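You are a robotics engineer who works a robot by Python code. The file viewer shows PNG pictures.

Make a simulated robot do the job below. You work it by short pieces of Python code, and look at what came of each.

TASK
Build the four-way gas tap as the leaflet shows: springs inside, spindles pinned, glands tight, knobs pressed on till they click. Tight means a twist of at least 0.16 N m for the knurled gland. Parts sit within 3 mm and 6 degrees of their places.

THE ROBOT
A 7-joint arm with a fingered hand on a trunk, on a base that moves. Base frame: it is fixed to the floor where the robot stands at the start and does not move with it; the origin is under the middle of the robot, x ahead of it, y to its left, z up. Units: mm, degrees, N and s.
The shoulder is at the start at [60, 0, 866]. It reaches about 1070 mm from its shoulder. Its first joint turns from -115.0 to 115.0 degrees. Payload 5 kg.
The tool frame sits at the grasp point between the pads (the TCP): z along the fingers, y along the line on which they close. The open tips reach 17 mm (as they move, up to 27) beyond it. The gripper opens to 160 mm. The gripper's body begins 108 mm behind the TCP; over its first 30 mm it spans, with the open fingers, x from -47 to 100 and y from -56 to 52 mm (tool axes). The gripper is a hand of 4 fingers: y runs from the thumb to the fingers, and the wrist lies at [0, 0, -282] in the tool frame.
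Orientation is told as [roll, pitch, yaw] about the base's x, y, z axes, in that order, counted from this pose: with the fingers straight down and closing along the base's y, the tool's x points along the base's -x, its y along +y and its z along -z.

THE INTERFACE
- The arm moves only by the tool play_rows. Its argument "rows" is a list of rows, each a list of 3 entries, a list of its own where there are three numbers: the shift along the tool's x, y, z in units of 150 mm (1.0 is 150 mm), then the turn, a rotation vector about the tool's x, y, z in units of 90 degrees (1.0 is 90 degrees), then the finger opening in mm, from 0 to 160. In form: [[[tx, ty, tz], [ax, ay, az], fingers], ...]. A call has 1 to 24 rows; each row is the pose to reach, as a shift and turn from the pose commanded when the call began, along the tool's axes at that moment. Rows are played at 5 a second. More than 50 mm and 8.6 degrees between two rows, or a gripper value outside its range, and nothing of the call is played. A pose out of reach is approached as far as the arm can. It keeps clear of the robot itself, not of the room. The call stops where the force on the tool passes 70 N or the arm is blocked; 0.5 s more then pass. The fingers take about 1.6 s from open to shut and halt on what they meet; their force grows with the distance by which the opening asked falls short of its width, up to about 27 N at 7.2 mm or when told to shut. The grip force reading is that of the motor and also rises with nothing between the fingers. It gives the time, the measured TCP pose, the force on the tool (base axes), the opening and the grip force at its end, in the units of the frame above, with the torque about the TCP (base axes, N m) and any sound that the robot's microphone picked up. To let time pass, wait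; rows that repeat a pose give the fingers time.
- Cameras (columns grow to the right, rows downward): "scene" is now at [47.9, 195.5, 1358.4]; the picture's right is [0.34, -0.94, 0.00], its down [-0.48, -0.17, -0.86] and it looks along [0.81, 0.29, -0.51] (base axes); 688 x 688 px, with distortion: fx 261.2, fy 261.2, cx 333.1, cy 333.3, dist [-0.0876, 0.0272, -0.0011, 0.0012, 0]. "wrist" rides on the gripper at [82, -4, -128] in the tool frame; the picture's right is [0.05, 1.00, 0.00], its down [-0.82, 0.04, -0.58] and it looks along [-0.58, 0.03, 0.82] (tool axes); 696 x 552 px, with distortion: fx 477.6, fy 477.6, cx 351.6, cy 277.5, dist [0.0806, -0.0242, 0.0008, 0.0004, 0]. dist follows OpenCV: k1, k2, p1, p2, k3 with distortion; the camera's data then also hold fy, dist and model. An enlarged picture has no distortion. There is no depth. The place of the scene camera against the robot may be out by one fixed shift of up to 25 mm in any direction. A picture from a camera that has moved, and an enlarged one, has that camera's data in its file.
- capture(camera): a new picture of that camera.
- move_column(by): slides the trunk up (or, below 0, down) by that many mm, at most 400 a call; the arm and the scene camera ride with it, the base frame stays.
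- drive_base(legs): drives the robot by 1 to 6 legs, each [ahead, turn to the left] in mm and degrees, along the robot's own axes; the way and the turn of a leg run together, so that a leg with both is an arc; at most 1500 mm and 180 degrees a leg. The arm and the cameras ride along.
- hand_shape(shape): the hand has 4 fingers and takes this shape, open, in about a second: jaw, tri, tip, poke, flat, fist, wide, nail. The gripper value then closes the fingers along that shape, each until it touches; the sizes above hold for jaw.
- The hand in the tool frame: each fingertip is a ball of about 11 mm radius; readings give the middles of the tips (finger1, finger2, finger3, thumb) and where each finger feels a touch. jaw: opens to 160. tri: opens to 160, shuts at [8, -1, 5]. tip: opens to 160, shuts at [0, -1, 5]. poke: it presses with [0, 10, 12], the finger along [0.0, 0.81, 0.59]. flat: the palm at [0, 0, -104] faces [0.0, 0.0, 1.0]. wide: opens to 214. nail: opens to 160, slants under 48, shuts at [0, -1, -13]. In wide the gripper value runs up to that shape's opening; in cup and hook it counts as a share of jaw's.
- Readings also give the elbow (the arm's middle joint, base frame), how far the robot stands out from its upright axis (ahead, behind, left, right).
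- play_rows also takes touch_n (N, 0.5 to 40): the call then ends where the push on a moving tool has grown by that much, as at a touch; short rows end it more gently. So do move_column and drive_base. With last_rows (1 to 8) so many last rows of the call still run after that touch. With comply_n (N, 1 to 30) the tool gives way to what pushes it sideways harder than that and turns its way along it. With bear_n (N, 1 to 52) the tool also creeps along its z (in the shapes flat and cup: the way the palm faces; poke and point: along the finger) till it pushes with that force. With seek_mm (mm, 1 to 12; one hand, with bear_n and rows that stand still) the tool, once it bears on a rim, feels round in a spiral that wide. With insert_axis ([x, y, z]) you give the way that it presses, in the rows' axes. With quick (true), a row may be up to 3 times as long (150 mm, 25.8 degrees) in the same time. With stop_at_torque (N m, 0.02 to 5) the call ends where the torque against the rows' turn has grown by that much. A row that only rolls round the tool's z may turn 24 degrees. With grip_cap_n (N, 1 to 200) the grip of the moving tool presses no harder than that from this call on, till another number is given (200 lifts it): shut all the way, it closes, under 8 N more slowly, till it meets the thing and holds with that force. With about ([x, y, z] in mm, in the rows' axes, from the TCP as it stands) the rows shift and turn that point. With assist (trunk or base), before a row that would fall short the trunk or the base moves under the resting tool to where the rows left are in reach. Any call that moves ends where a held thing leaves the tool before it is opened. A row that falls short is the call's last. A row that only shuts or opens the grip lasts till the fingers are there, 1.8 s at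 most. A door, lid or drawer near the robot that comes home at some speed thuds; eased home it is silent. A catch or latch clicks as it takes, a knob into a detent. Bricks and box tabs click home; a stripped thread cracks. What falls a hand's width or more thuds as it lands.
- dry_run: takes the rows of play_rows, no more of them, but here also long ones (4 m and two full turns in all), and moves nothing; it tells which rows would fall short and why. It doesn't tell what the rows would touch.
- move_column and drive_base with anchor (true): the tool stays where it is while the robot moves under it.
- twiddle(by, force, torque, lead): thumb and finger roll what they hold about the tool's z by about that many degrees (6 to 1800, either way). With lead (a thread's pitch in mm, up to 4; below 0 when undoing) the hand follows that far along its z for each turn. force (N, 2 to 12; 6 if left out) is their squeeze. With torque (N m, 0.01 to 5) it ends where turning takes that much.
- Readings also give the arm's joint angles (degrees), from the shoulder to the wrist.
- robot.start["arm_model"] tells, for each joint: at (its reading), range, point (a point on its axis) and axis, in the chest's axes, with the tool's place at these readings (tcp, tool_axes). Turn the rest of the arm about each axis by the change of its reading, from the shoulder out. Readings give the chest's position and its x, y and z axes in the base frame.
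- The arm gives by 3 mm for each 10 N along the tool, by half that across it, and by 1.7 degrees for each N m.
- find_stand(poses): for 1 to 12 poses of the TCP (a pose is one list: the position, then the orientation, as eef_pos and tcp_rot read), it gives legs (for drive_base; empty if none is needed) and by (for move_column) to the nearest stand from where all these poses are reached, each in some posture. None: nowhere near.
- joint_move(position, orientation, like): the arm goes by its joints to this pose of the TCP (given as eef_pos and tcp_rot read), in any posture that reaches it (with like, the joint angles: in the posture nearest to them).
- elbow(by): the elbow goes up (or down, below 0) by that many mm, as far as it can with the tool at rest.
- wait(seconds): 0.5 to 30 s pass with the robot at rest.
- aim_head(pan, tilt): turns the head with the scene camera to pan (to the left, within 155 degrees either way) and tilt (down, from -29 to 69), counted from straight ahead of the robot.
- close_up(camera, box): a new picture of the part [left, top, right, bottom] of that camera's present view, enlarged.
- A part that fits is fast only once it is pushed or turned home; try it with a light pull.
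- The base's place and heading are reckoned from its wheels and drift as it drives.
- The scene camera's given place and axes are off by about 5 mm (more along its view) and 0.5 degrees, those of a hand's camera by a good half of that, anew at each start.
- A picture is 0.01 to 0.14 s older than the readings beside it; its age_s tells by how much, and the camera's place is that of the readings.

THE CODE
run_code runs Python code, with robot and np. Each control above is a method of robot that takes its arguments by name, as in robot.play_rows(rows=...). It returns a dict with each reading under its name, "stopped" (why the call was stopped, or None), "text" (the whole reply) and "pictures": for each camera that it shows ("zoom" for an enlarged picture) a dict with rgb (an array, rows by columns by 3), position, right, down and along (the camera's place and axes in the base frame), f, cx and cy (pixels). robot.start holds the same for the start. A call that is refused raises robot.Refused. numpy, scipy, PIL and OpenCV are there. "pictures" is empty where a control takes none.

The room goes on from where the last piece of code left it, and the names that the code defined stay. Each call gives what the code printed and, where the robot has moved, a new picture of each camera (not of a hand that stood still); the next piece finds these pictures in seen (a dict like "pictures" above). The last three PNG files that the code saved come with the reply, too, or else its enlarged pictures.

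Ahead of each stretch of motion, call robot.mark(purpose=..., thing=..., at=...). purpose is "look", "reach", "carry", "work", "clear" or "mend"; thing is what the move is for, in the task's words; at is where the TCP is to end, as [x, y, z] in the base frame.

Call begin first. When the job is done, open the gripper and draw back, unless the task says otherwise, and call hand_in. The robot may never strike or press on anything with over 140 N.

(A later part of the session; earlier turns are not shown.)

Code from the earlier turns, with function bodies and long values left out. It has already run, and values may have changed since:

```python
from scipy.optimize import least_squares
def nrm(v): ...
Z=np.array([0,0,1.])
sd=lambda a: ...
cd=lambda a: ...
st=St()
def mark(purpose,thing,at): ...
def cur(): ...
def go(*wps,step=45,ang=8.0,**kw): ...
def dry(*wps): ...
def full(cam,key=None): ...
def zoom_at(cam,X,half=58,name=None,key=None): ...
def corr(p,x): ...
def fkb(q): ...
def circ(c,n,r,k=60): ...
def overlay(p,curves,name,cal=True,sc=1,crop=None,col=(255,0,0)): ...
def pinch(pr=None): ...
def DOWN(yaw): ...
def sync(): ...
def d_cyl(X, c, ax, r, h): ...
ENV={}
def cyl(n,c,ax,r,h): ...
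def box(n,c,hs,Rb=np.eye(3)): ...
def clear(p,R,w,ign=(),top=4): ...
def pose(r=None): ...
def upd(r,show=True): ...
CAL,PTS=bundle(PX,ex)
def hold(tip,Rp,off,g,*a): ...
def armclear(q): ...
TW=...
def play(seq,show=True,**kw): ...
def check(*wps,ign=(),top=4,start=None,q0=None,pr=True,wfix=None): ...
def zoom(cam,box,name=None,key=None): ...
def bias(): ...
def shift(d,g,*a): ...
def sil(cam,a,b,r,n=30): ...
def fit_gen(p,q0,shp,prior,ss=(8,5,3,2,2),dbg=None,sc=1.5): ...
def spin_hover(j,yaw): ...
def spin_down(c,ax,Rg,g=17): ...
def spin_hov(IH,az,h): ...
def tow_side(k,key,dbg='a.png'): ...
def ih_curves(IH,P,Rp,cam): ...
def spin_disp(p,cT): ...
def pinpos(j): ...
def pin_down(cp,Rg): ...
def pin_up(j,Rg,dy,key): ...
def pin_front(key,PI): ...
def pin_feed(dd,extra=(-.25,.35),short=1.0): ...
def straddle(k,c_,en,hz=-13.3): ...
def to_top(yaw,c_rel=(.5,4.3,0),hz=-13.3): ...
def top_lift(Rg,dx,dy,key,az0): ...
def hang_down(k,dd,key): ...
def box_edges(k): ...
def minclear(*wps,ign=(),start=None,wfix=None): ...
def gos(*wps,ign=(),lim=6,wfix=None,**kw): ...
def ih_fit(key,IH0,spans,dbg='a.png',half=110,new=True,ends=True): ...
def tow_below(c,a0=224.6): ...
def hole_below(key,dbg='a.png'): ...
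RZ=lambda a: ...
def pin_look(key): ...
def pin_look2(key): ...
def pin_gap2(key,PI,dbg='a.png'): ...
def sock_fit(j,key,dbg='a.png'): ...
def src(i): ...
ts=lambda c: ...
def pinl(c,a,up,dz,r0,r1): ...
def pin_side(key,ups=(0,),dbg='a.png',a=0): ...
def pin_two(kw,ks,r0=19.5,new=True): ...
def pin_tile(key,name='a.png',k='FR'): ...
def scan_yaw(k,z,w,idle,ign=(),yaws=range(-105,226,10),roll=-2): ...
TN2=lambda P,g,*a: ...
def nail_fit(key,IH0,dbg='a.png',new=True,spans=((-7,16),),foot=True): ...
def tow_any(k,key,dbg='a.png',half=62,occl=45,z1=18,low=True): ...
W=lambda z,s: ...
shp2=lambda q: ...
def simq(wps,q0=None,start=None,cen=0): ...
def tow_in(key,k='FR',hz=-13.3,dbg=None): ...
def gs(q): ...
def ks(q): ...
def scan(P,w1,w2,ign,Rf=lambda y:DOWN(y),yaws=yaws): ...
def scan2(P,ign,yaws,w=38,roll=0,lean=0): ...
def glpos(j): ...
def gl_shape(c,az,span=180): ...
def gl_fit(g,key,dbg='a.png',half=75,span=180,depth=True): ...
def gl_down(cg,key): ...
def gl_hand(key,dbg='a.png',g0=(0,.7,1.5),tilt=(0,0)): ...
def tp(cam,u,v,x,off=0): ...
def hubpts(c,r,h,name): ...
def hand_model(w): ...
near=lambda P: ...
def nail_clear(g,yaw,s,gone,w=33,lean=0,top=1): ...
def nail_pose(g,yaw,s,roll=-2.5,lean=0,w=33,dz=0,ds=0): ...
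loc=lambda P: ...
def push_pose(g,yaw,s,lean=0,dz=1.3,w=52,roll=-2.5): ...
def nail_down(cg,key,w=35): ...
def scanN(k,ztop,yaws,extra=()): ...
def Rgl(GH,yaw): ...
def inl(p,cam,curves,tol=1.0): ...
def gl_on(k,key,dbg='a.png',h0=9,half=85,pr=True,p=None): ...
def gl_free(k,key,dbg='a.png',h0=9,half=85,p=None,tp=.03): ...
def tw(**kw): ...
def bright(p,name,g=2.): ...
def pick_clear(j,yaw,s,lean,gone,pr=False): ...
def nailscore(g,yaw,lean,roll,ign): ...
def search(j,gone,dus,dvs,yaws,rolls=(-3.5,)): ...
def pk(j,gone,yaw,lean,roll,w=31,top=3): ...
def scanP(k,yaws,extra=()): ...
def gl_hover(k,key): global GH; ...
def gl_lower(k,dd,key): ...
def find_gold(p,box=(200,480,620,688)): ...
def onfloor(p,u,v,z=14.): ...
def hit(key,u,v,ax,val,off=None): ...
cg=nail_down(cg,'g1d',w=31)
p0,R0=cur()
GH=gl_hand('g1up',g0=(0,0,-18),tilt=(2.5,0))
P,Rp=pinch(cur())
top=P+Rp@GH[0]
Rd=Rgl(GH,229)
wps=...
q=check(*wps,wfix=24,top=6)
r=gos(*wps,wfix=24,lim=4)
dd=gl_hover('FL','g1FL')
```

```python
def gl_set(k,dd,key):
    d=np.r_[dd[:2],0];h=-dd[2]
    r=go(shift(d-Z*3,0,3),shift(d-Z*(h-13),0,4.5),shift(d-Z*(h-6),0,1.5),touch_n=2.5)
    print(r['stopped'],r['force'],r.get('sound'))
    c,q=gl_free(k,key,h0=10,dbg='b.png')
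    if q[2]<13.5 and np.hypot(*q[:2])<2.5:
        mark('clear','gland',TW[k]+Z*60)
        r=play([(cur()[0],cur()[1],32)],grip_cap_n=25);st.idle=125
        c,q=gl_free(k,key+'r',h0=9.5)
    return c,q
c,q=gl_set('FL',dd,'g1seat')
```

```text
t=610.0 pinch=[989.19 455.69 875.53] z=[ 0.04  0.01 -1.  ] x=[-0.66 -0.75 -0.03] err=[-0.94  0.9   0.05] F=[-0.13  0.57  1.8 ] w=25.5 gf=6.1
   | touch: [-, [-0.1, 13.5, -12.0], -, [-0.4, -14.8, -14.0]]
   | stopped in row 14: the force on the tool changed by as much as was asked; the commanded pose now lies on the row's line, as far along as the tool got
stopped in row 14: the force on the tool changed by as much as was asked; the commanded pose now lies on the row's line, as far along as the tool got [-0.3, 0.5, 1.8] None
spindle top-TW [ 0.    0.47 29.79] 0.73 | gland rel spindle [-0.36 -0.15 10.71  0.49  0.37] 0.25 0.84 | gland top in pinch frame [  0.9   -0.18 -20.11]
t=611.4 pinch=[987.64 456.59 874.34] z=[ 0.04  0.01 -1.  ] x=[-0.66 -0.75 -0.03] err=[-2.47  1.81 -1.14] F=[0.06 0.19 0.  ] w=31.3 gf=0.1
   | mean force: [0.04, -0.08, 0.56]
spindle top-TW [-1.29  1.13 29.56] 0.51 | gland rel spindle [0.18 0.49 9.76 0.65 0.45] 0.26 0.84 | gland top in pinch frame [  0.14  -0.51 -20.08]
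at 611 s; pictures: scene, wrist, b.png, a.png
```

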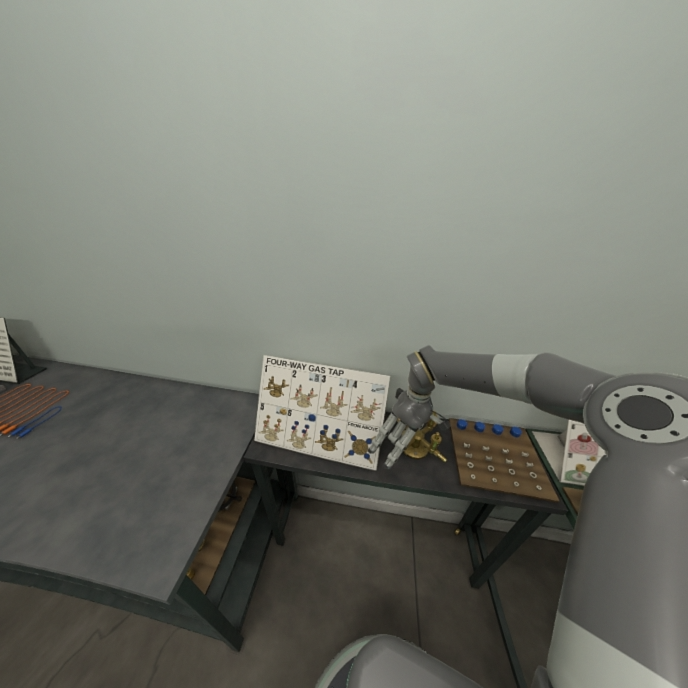

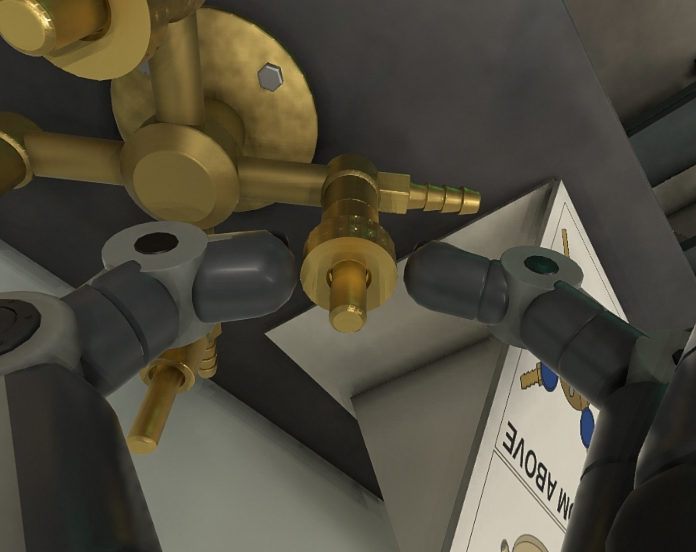

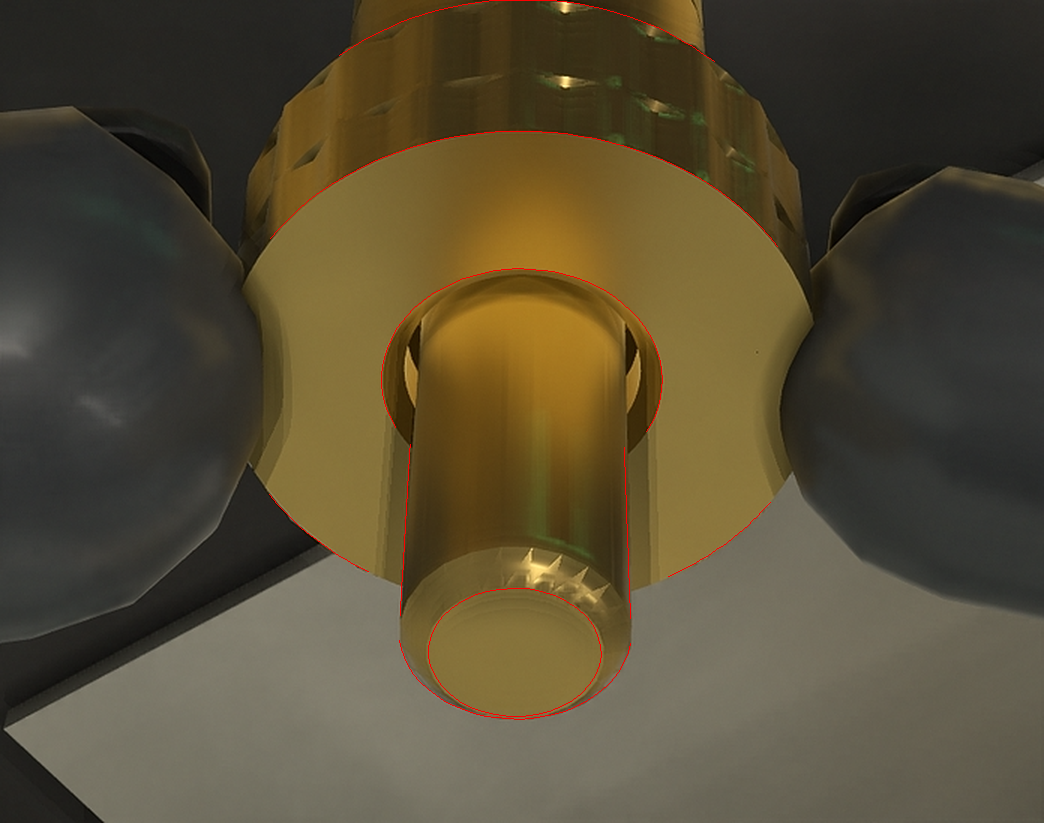

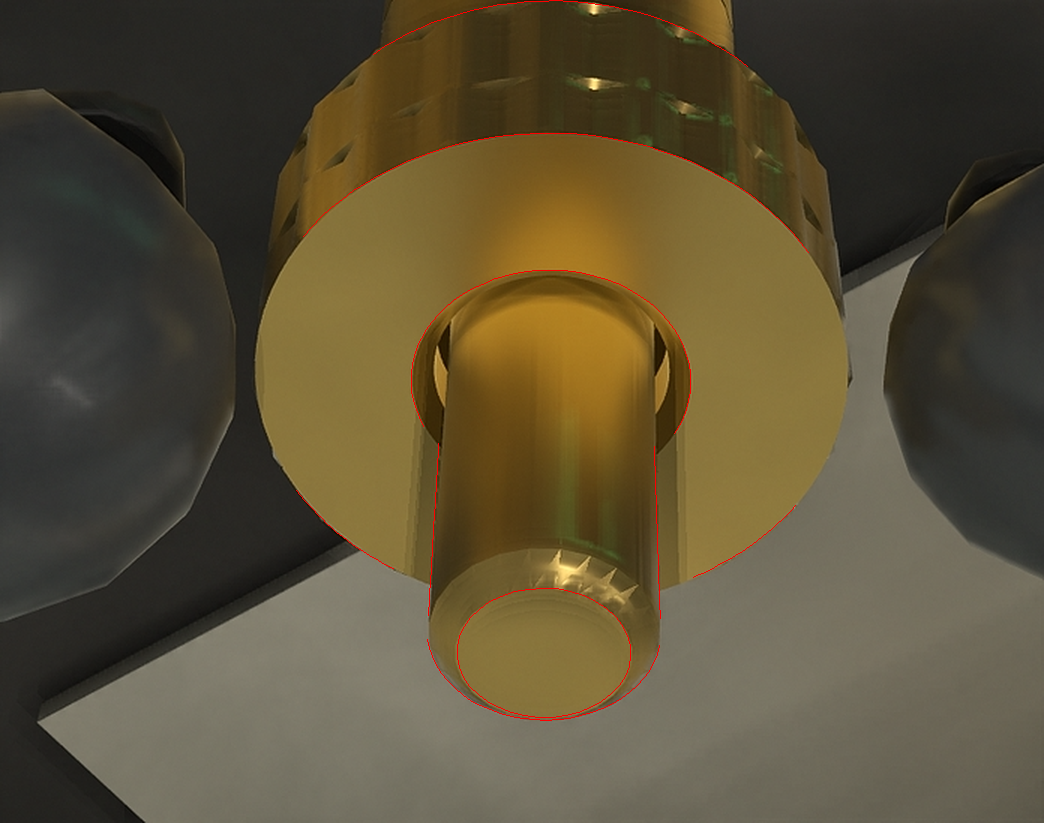

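```python
cyl('GFL',TW['FL']-Z*2.4,Z,14.5,12)
box('leg',[928,15.5,376],[17,17.5,376]);box('legR',[1160.5,14.5,376],[17.5,17,376]);box('rail',[1044,14.5,68.5],[100,12.6,11]);box('skirt',[1175,400,57],[3.2,2000,57])
box('glegR',[1160,-37,366],[17,16,366]);box('grail',[850,-35,70],[300,12.5,11]);box('glegF',[545,-37,366],[20,17,366])
st.idle=125;p0,R0=cur()
wps=[shift(Z*22,32,22),(p0+[-8,-8,52],R0,32,30),(np.array([900,400,955.]),DOWN(212),32),(np.array([785,330,950.]),DOWN(180),32)]
q=check(*wps,ign=('GFL',),top=5);print(simq(wps)[1:]);dry(wps[-1])
import copy
def with_chest(dz,fn):
    r0=st.r;r1=dict(r0);r1['chest position']=list(np.array(r0['chest position'])+[0,0,dz]);st.r=r1
    try: return fn()
    finally: st.r=r0
pl,Rl=wps[-1][:2]
for dz in range(0,-601,-50):
    print(dz,clear(pl+Z*dz,Rl,32,(),1),with_chest(dz,lambda:armclear(q)),end=' | ')
G0=np.array([1128.5,51.6,14.5])
w2=[(np.array([880,250,240.]),DOWN(130),32),(np.array([975,160,130.]),DOWN(85),32),(np.array([1012,110,60.]),DOWN(68),32),(np.array([1013,116,12.]),DOWN(65),32)]
for dz in(-500,-550,-600,-650):
    print();print(dz);q2=with_chest(dz,lambda:check(*w2,start=(pl+Z*dz,Rl),q0=q,top=5));print(with_chest(dz,lambda:fkb(q2)[2][[3,5]]).round())
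```

```text
clear [(10.1, 'SFL', 'finger', 0), (11.2, 'towFL', 'finger', 0), (18.4, 'pinFL', 'finger', 0), (19.2, 'leaflet', 'box', 0), (34.0, 'SFR', 'thumbhub', 11)] of 37 | arm (118.0, 'leaflet') q [  67.    4.   69.  129.  -21.   59. -111.] margin 18 ikerr 0.0
(np.float64(0.02917066378527914), np.float64(17.529914323513225), np.float64(5.382375550757999), np.float64(223.76443783049882))
every row is in reach
fingertips at the last pose, as now bent (base frame): [[580.0, 661.0, 960.0], [637.0, 580.0, 962.0], [637.0, 679.0, 961.0], [654.0, 528.0, 964.0]]
0 [(161.5, 'GFL', 'f3')] (320.6, 'SFR') | -50 [(138.8, 'table', 'f3')] (279.0, 'SFR') | -100 [(97.8, 'table', 'f3')] (239.9, 'SFR') | -150 [(67.7, 'table', 'f3')] (204.8, 'SFR') | -200 [(60.7, 'table', 'f3')] (175.2, 'SFR') | -250 [(52.0, 'table', 'box')] (152.6, 'GFR') | -300 [(20.5, 'table', 'box')] (126.3, 'table') | -350 [(22.8, 'table', 'box')] (86.8, 'table') | -400 [(44.5, 'table', 'wrist')] (56.5, 'table') | -450 [(37.0, 'table', 'wrist')] (44.2, 'table') | -500 [(41.3, 'table', 'wrist')] (46.3, 'table') | -550 [(64.4, 'table', 'wrist')] (66.9, 'table') | -600 [(99.9, 'table', 'wrist')] (101.7, 'table') | 
-500
clear [(-3.0, 'rail', 'f3', 64), (13.0, 'floor', 'finger', 71), (16.6, 'legR', 'f3', 64), (22.5, 'skirt', 'f1', 64), (28.7, 'wall', 'f1', 64)] of 71 | arm (38.2, 'leg') q [ 25.  81.  15.  63. -36.  45.   1.] margin 18 ikerr 0.0
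[[ 748.  185.  592.]
 [1013.  114.  308.]]

-550
clear [(-3.0, 'rail', 'f3', 59), (13.0, 'floor', 'finger', 66), (16.6, 'legR', 'f3', 59), (22.5, 'skirt', 'f1', 59), (28.7, 'wall', 'f1', 59)] of 66 | arm (36.8, 'leg') q [ 25.  76.  16.  68. -37.  46.   2.] margin 18 ikerr 0.0
[[ 743.  183.  575.]
 [1013.  116.  294.]]

-600
clear [(-3.0, 'rail', 'f3', 54), (13.0, 'floor', 'finger', 61), (16.6, 'legR', 'f3', 54), (22.5, 'skirt', 'f1', 54), (28.7, 'wall', 'f1', 54)] of 61 | arm (35.5, 'leg') q [ 27.  70.  18.  72. -39.  49.   2.] margin 18 ikerr 0.0
[[ 731.  181.  569.]
 [1013.  115.  301.]]

-650
clear [(-3.0, 'rail', 'f3', 51), (13.0, 'floor', 'finger', 58), (16.6, 'legR', 'f3', 51), (22.5, 'skirt', 'f1', 51), (28.7, 'wall', 'f1', 51)] of 58 | arm (35.2, 'leg') q [ 29.  64.  21.  75. -40.  52.   2.] margin 18 ikerr 0.0
[[ 717.  180.  554.]
 [1013.  115.  301.]]
at 611 s; pictures: scene, wrist
```

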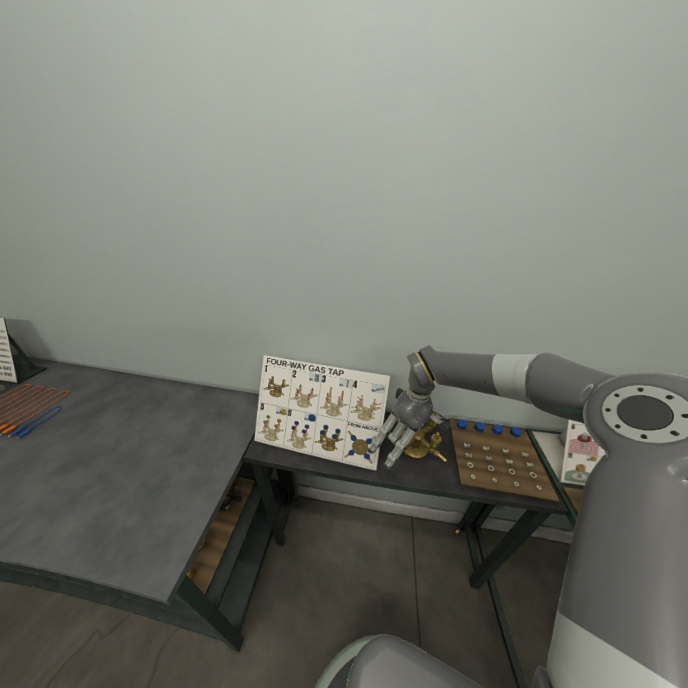

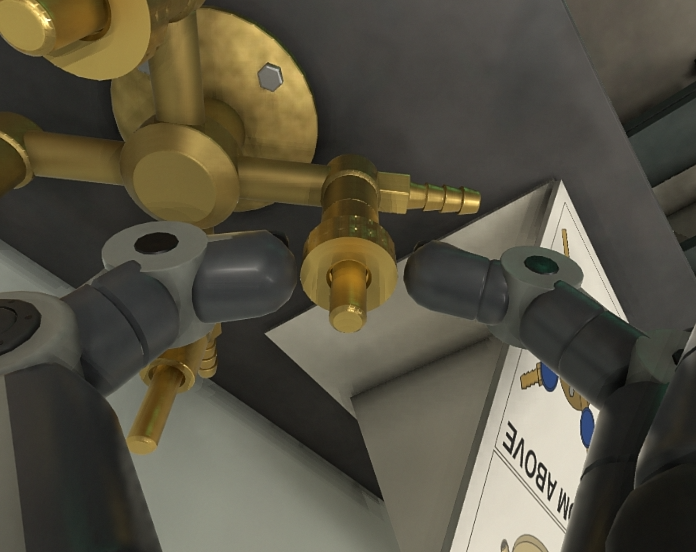

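```python
wps[-1]=(np.array([778,330,950.]),DOWN(180),32)
mark('mend','gland that fell on the floor',[1013,116,15])
r=gos(*wps,ign=('GFL',),lim=5,grip_cap_n=25);print(r['joint angles'],r['elbow'])
print([ (dz,with_chest(dz,lambda:armclear(np.array(r['joint angles'])))) for dz in(-350,-400,-450,-500,-550)])
ok=min(with_chest(dz,lambda:armclear(np.array(r['joint angles'])))[0] for dz in range(-200,-560,-25))>25 and not r['stopped']
if ok:
    st.tgt=None
    r=upd(robot.move_column(by=-400));sync()
    if not r['stopped']: r=upd(robot.move_column(by=-150));sync()
    print(r['stands out'],r['chest position'])
p=full('scene','low1');bright(p,'a.png',1.6)
```

```text
t=614.0 pinch=[777.51 329.73 944.94] z=[ 0.   -0.02 -1.  ] x=[-1.    0.01 -0.  ] err=[-0.5   0.45  0.14] F=[-0.19  0.06  0.5 ] w=32.5 gf=0.0
[68.2, -0.6, 67.3, 130.6, -14.8, 57.8, -115.5] [314.8, 510.8, 1454.6]
[(-350, (96.7, 'table')), (-400, (69.0, 'table')), (-450, (58.4, 'table')), (-500, (60.3, 'table')), (-550, (78.9, 'table'))]
t=619.3 pinch=[778.04 329.93 544.87] z=[ 0.   -0.02 -1.  ] x=[-1.  0. -0.] F=[0.63 0.01 0.3 ] w=32.5 gf=0.1
t=621.6 pinch=[776.74 329.57 395.09] z=[ 0.   -0.02 -1.  ] x=[-1.  0. -0.] F=[ 0.63  0.01 -0.5 ] w=32.5 gf=0.0
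[480.0, 302.0, 345.0, 345.0] [218.4, 492.7, 520.6]
at 622 s; pictures: scene, wrist, a.png
```

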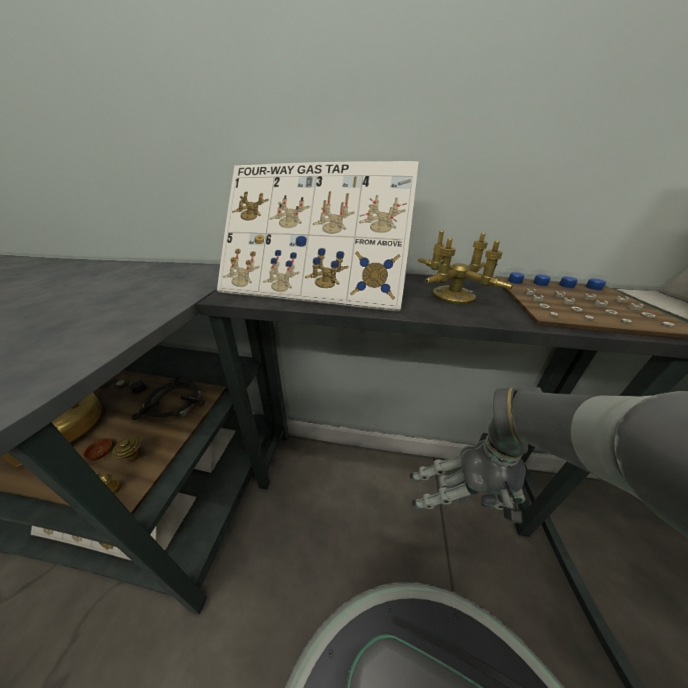

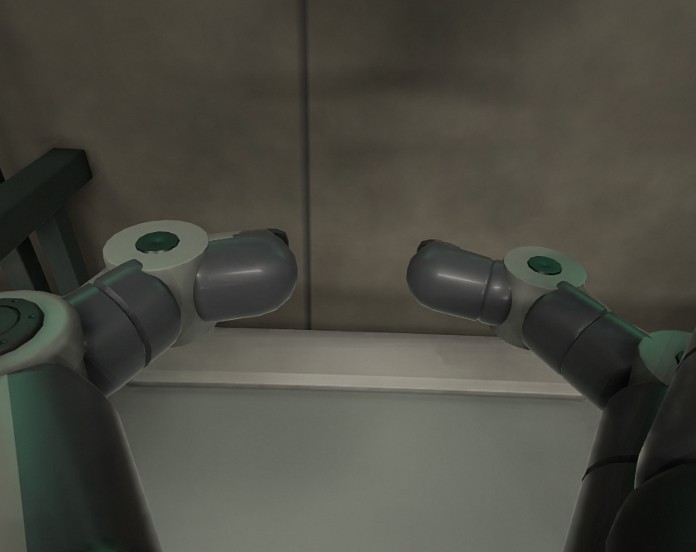

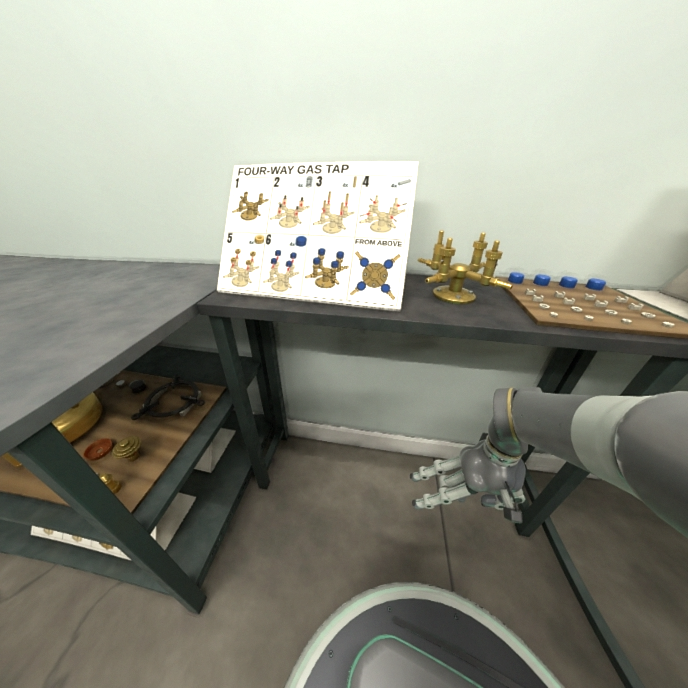

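```python
z=zoom('scene',[410,215,520,325],'c.png','tapside')
wps=[(np.array([800,305,355.]),DOWN(168),32),(np.array([900,220,270.]),DOWN(125),32),(np.array([992,132,195.]),DOWN(80),32)]
q=check(*wps,top=5);print(simq(wps)[1:])
Q=simq(wps)[0];print(min(armclear(q_) for q_ in Q))
r=gos(*wps,lim=20);print(r['joint angles'],r['elbow'],r['fingertips'])
z=zoom_at('wrist',G0,70,None,'flw1');bright(z,'a.png',2.0)
z=zoom_at('scene',G0,30,None,'fls1');bright(z,'b.png',2.0)
```

```text
clear [(33.0, 'leg', 'box', 46), (47.7, 'wall', 'f1', 46), (48.7, 'legR', 'f3', 46), (72.2, 'table', 'wrist', 0), (96.0, 'glegR', 'f3', 46)] of 46 | arm (55.8, 'leg') q [ 31.  53.  24.  86. -41.  55. -13.] margin 16 ikerr 0.0
(np.float64(0.020762645875951013), np.float64(16.400000000000006), np.float64(12.919735195966524), np.float64(335.65602755677867))
(52.3, 'leg')
t=624.9 pinch=[992.68 132.27 190.57] z=[-0.02  0.01 -1.  ] x=[0.17 0.98 0.  ] err=[1.39 0.12 0.76] F=[-0.04  0.85  0.2 ] w=32.5 gf=0.1
[29.2, 53.6, 20.9, 83.8, -37.5, 55.1, -14.0] [595.0, 397.4, 718.4] [[29.7, 122.7, -12.8], [0.2, 27.5, -11.9], [-29.8, 125.4, -14.5], [-0.4, -29.1, -14.1]]
at 625 s; pictures: scene, wrist, c.png, a.png, b.png
```

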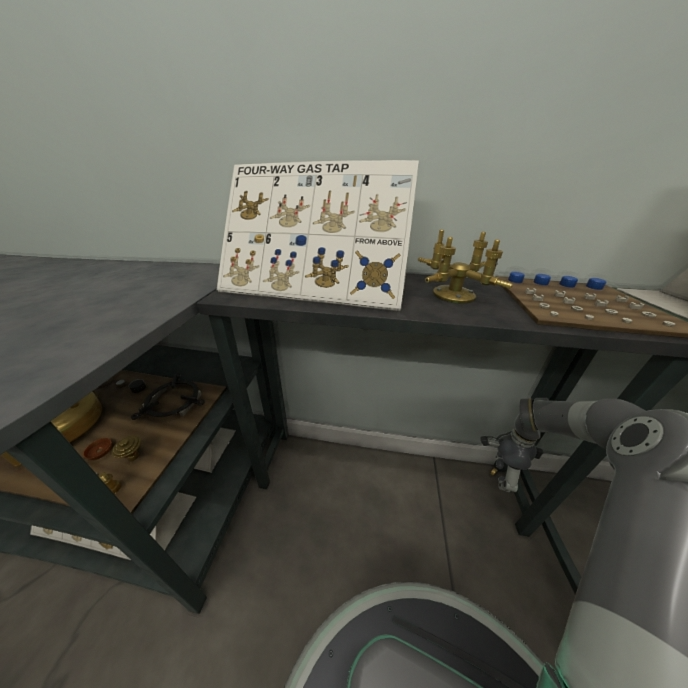

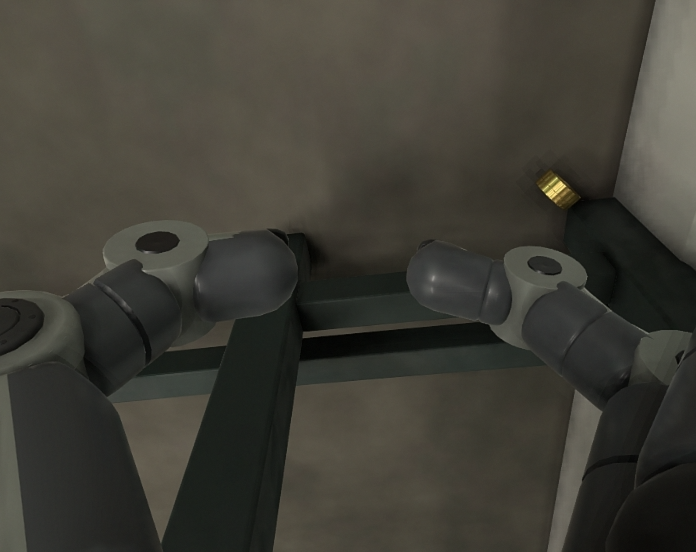

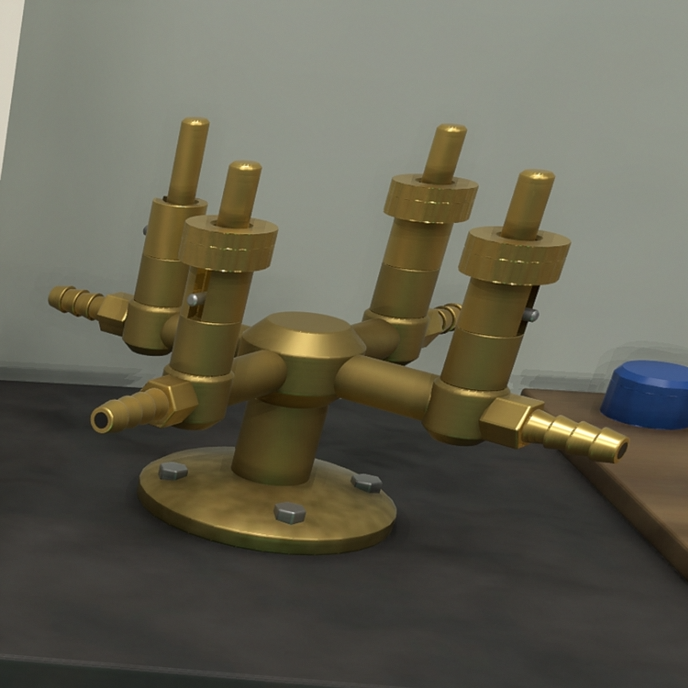

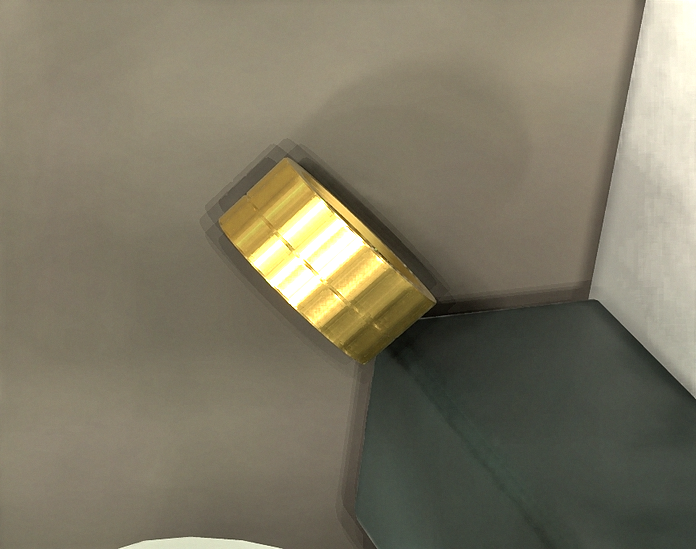

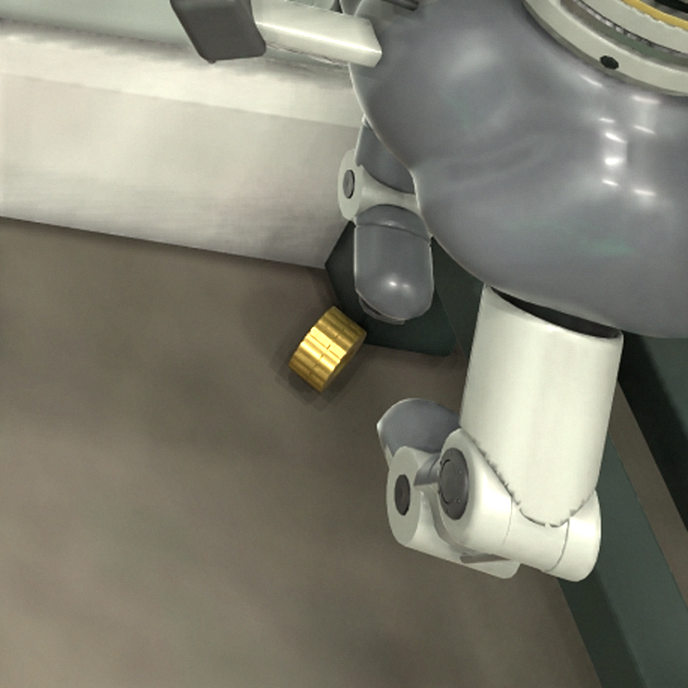

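```python
p=zoom_at('wrist',G0+[3,-2,0],40,None,'flw2');cam=corr(p,CAL)
def rimshape(q):
    c=np.r_[q[:2],14.4+q[3]];a=np.array([cd(q[2]),sd(q[2]),0]);e=np.cross(Z,a);vd=nrm(cam['position']-c);t0=np.degrees(np.arctan2(vd@Z,vd@e))
    A=lambda a0,a1,n=30:np.outer(cd(np.linspace(a0,a1,n)+t0),e)+np.outer(sd(np.linspace(a0,a1,n)+t0),Z)
    return [c-a*6+14.35*A(-85,85,50),c+a*6+14.35*A(-85,85,50),c+a*6+14.35*A(95,265,50)]+sil(cam,c-a*5,c+a*5,14.4,14)
G1=hit('flw1',328,262,2,14.4,np.zeros(3));print(G1)
q,e=fit_gen(p,[G1[0],G1[1],47.5,0],rimshape,[.02,.02,.02,.5],ss=(16,10,6,3,2))
pb=dict(p);pb['rgb']=np.clip(p['rgb']*1.7,0,255).astype(np.uint8)
c=np.r_[q[:2],14.4];a=np.array([cd(q[2]),sd(q[2]),0])
overlay(pb,rimshape(q)+[circ(c+a*6,a,10.2),circ(c-a*1,a,14.4)[:]],'a.png',sc=1.5);bright(p,'b.png',1.7);print(q,e)
o=np.zeros(3)
print('leg corner',hit('flw1',420,318,2,0,o),hit('flw1',591,298,2,0,o),hit('flw1',374,362,2,0,o),'skirt',hit('flw1',643,0,2,0,o),'rail end',hit('flw1',357,515,2,58,o))
full('wrist','flwf');print('rail',hit('flwf',310,281,2,58,o),hit('flwf',403,272,2,58,o),hit('flwf',305,330,2,79.5,o),hit('flwf',440,321,2,79.5,o),'front leg',hit('flwf',306,234,2,0,o))
```

```text
[1127.1   51.9   14.4]
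[1125.42   53.89   44.75    3.35] 0.2541143171402737
leg corner [1147.5   33.4    0. ] [1172.3   33.5    0. ] [1141.6   26.8    0. ] skirt [1171.5   79.     0. ] rail end [1117.6   37.4   58. ]
rail [950.8  27.4  58. ] [1014.6   26.7   58. ] [944.5   2.4  79.5] [1035.5   -1.1   79.5] front leg [944.2  32.1   0. ]
at 625 s; pictures: a.png, b.png
```

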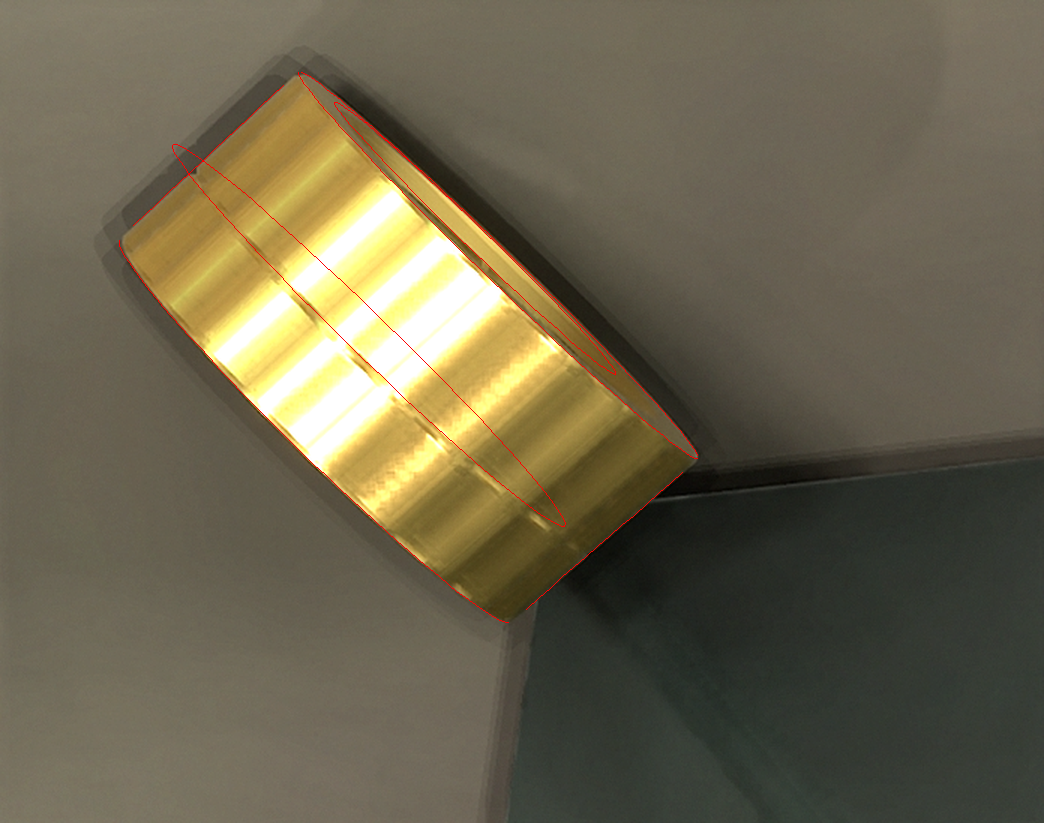

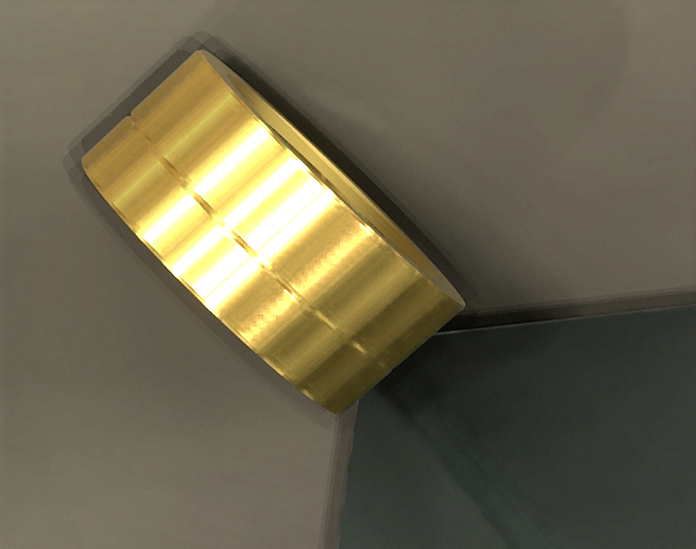

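```python
G=np.array([1127.1,52.0,14.4]);a=np.array([cd(45),sd(45),0]);F3=np.array([-30,124.5,-14.])
box('legR',[1160,16,376],[18.3,17.5,376]);box('skirt',[1175,400,57],[3.6,2000,57])
ENV['glF']=(d_cyl,G-a*6,a,14.5,12)
def tipat(X,R,g=32,*s): return (np.array(X,float)-R@F3,R,g)+s
Rt=DOWN(66);b0=bias()*.5
S0=G-a*21+Z*9-b0
wps=[tipat([1092,58,110],DOWN(70),32,35),tipat([1098,50,48],Rt,32,22),tipat(S0+[-5,3,6],Rt,32,12),tipat(S0,Rt,32,6)]
q=check(*wps,top=6);push=tipat(S0+a*16,Rt,32,3);check(push,start=wps[-1][:2],q0=q,top=5,ign=('glF',))
print(wps[-1][0],push[0])
```

```text
clear [(4.1, 'glF', 'f3', 25), (10.0, 'floor', 'finger', 25), (10.0, 'rail', 'f3', 25), (19.8, 'legR', 'f3', 25), (21.1, 'leg', 'box', 12), (24.8, 'skirt', 'f1', 25)] of 25 | arm (41.9, 'leg') q [ 25.  75.  15.  69. -35.  44.   1.] margin 62 ikerr 0.0
clear [(10.0, 'floor', 'finger', 0), (13.5, 'legR', 'f3', 1), (13.5, 'skirt', 'f1', 1), (15.3, 'rail', 'f3', 0), (20.1, 'wall', 'f1', 1)] of 1 | arm (47.3, 'leg') q [ 24.  76.  15.  67. -35.  45.   1.] margin 65 ikerr 0.0
[1010.02  115.14    9.02] [1021.33  126.45    9.02]
at 625 s; pictures: none, as the robot has not moved
```

```python
r=gos(*wps[:2],lim=6)
r=go(*wps[2:],touch_n=4)
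f3=pose()[0]+pose()[1]@np.array(r['fingertips'][2]);print('f3',f3,'rel',(f3-G)@a,(f3-G)@np.cross(Z,a),r['stopped'])
z=zoom_at('scene',G,30,None,'fls2');bright(z,'a.png',2.0)
if not r['stopped'] and abs((f3-G)@a+21)<3.5 and abs(f3[2]-23.4)<3:
    r=go(shift(a*(-5.5-(f3-G)@a),32,3),touch_n=4);print(r.get('sound'))
    z=zoom_at('scene',G,30,None,'fls3');bright(z,'b.png',2.0)
```

```text
t=626.6 pinch=[999.32 129.94  27.76] z=[-0.02  0.01 -1.  ] x=[0.41 0.91 0.  ] err=[ 3.49  1.61 -1.04] F=[ 0.28  0.22 -1.1 ] w=32.5 gf=0.1
t=628.2 pinch=[1011.3   115.92    3.38] z=[-0.02  0.01 -1.  ] x=[0.4  0.92 0.  ] err=[ 1.93  0.48 -0.44] F=[ 0.13 -0.25  0.8 ] w=32.5 gf=0.0
f3 [1114.77   37.8    22.6 ] rel -18.760286452367648 -1.3192723763142544 None
t=629.6 pinch=[1020.98  125.59    3.8 ] z=[-0.01  0.01 -1.  ] x=[0.4  0.91 0.  ] err=[ 2.22  0.8  -0.02] F=[ 0.29 -0.09  0.3 ] w=32.5 gf=0.0
None
at 630 s; pictures: scene, wrist, a.png, b.png
```

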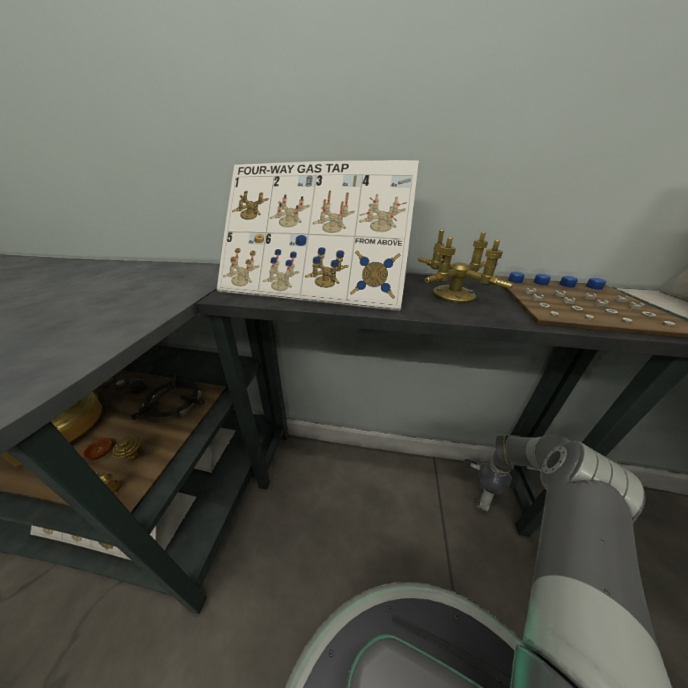

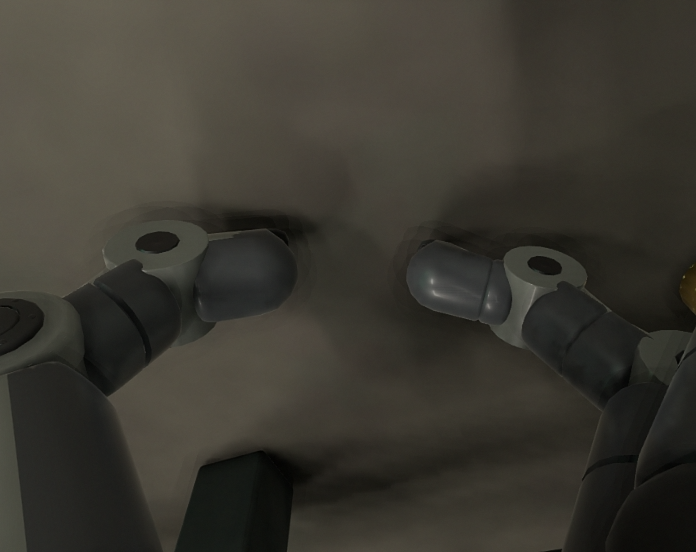

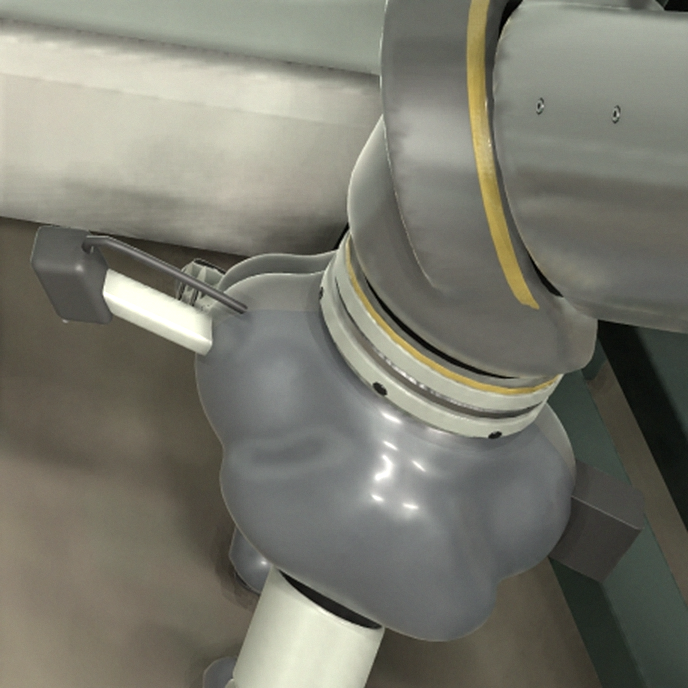

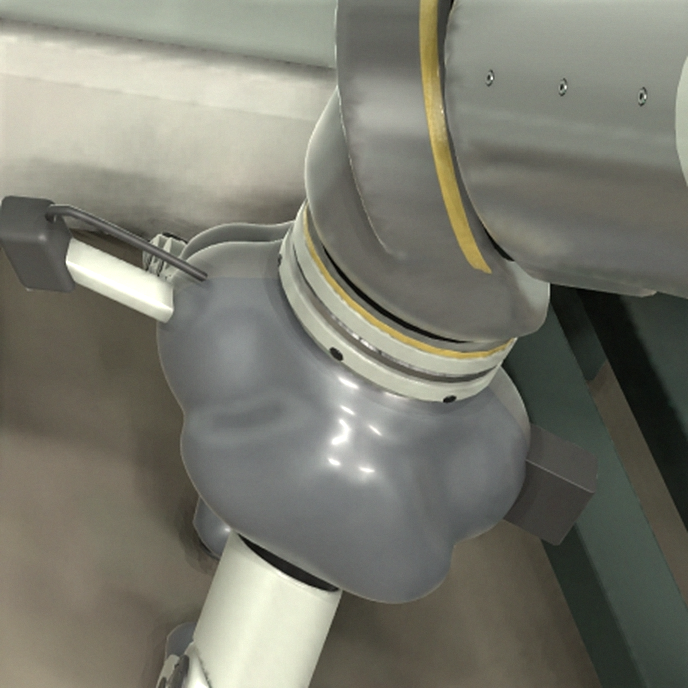

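```python
z=zoom('wrist',[600,245,696,321],None,'flw3')
pb=dict(z);pb['rgb']=np.clip(z['rgb']*2.5,0,255).astype(np.uint8)
Gf=np.array([1141.6,66.5,12.])
overlay(pb,[circ(Gf,Z,14.4),circ(Gf-Z*12,Z,14.4),circ(Gf,Z,6.7)],'a.png',sc=1.5)
```

```text
at 630 s; pictures: a.png
```

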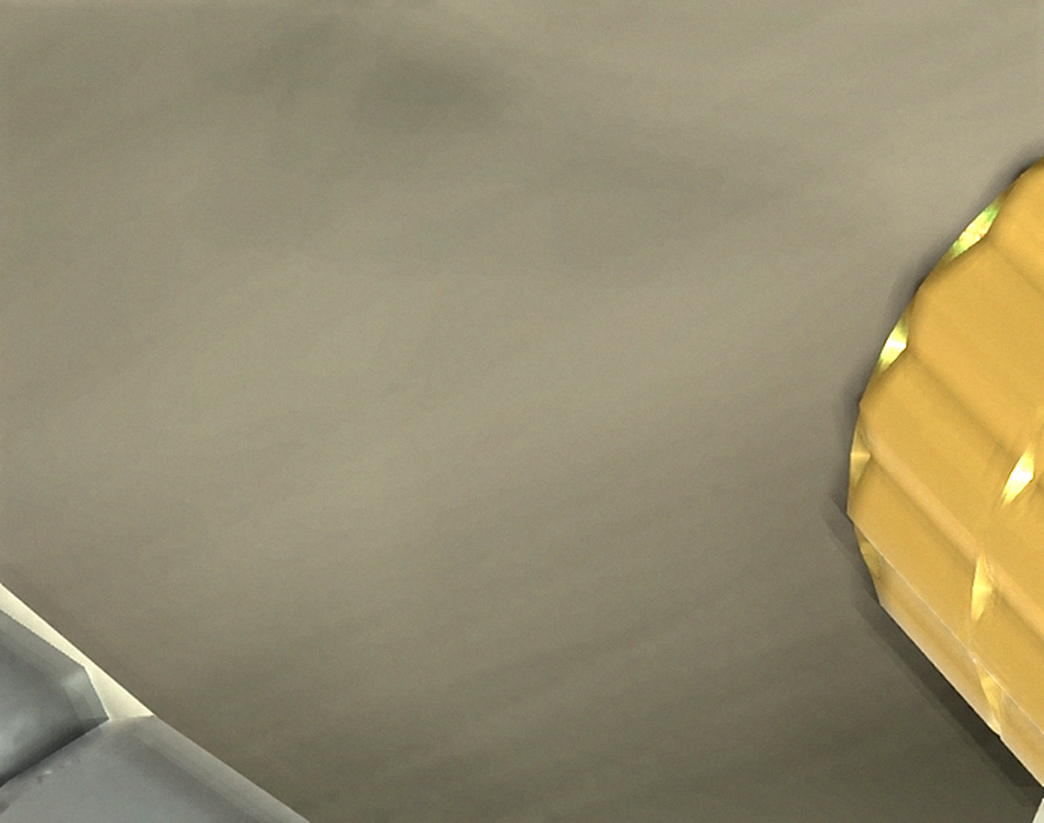

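```python
pts=np.array([hit('flw3',u/1.5,v/1.5,2,0.2,np.zeros(3)) for u,v in((1040,160),(1003,192),(948,255),(912,300),(878,372),(857,430),(849,480),(858,545),(876,594))])
sol=least_squares(lambda c:np.linalg.norm(pts[:,:2]-c,axis=1)-14.2,[1141,66]);print(pts,sol.x,sol.fun)
pm=np.array([hit('flw3',u/1.5,v/1.5,2,7,np.zeros(3)) for u,v in((1020,478),(980,592),(988,695))]);print(np.linalg.norm(pm[:,:2]-sol.x,axis=1))
pm=np.array([hit('flw3',u/1.5,v/1.5,2,5,np.zeros(3)) for u,v in((1020,478),(980,592),(988,695))]);print(np.linalg.norm(pm[:,:2]-sol.x,axis=1))
print(pose()[0]+pose()[1]@np.array(st.r['fingertips'][2]))
```

```text
[[1126.6   74.5    0.2]
 [1125.5   73.6    0.2]
 [1123.9   71.7    0.2]
 [1122.9   70.2    0.2]
 [1121.9   67.6    0.2]
 [1121.2   65.3    0.2]
 [1121.    63.3    0.2]
 [1121.2   60.3    0.2]
 [1121.8   57.9    0.2]] [1135.17   63.07] [ 0.08  0.09 -0.01 -0.01 -0.18 -0.06 -0.03  0.04  0.13]
[13.67 13.89 14.11]
[11.98 12.84 13.82]
[1124.19   47.23   23.55]
at 630 s; pictures: none, as the robot has not moved
```

```python
Gf=np.r_[sol.x,12.];cyl('glF',Gf-Z*12,Z,14.5,12)
Rt=DOWN(78);b0=bias();print(b0)
F3=np.array([-29.8,125.2,-14.4])
f3c=cur()[0]+cur()[1]@F3
wps=[tipat(f3c+[1,2,5],DOWN(67),32,6),tipat(Gf+Z*16-b0,Rt,32,9),tipat(Gf+Z*11.5-b0,Rt,32,4),tipat(Gf+Z*3-b0,Rt,32,1.2)]
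check(*wps[:3],top=5)
r=go(*wps,touch_n=1.8)
f3=pose()[0]+pose()[1]@np.array(r['fingertips'][2]);print('f3-Gf',f3-Gf,r['fingertips'],r.get('touch'))
if r.get('touch') and r['touch'][2]: print(pose()[0]+pose()[1]@np.array(r['touch'][2])-Gf)
```

```text
[ 2.19  0.71 -0.03]
clear [(-0.9, 'glF', 'f3', 5), (10.1, 'floor', 'finger', 5), (14.1, 'legR', 'f3', 1), (15.2, 'skirt', 'f1', 1), (18.6, 'rail', 'f3', 0)] of 5 | arm (46.2, 'leg') q [ 25.  76.  16.  67. -36.  46.  -8.] margin 65 ikerr 0.0
t=632.6 pinch=[1018.53  119.64   -0.37] z=[-0.01  0.   -1.  ] x=[ 0.21  0.98 -0.  ] err=[2.48 1.97 4.2 ] F=[-1.33  0.43  0.9 ] w=32.5 gf=0.0
   | touch: [-, -, [-33.1, 129.0, -6.8], -]
   | stopped in row 12: the force on the tool changed by as much as was asked; the commanded pose now lies on the row's line, as far along as the tool got
f3-Gf [0.48 1.41 8.11] [[29.7, 122.7, -12.8], [0.2, 27.5, -11.9], [-29.8, 125.4, -14.5], [-0.4, -29.1, -14.1]] [None, None, [-33.1, 129.0, -6.8], None]
[ 3.36 -2.58  0.43]
at 633 s; pictures: scene, wrist
```

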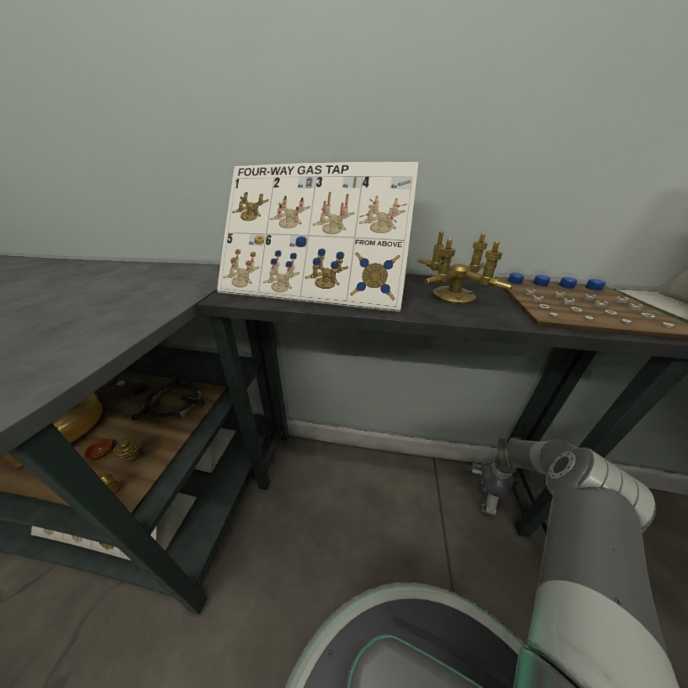

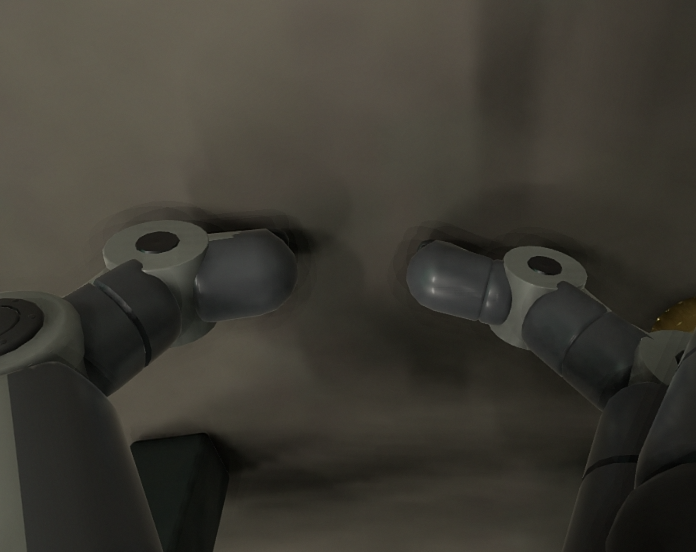

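```python
D=np.array([1074.,131,12]);d=D-Gf
wps=[shift(d*.04,32,3),shift(d*.92,32,8),shift(d,32,4)]
check(*wps,ign=('glF',),top=4)
r=go(*wps,bear_n=1.5)
f3=pose()[0]+pose()[1]@np.array(r['fingertips'][2]);print('f3-D',f3-D,r['fingertips'],r.get('touch'))
z=zoom('wrist',[580,260,696,352],None,'flw4');bright(z,'a.png',2.5)
```

```text
clear [(5.7, 'floor', 'finger', 0), (18.6, 'skirt', 'f1', 0), (22.5, 'legR', 'f3', 0), (25.2, 'wall', 'f1', 0)] of 12 | arm (45.8, 'leg') q [ 22.  69.  14.  87. -37.  32.   4.] margin 60 ikerr 0.0
t=636.1 pinch=[958.54 185.47  -1.81] z=[-0.01  0.   -1.  ] x=[ 0.21  0.98 -0.  ] err=[ 3.64 -0.13 -1.27] F=[0.13 0.06 3.3 ] w=32.5 gf=0.0
   | touch: [-, -, [-27.3, 120.7, -8.1], -]
f3-D [ 1.57 -0.76  6.97] [[29.7, 122.7, -12.8], [0.2, 27.5, -11.9], [-29.8, 125.4, -14.5], [-0.4, -29.1, -14.1]] [None, None, [-27.3, 120.7, -8.1], None]
at 636 s; pictures: scene, wrist, a.png
```

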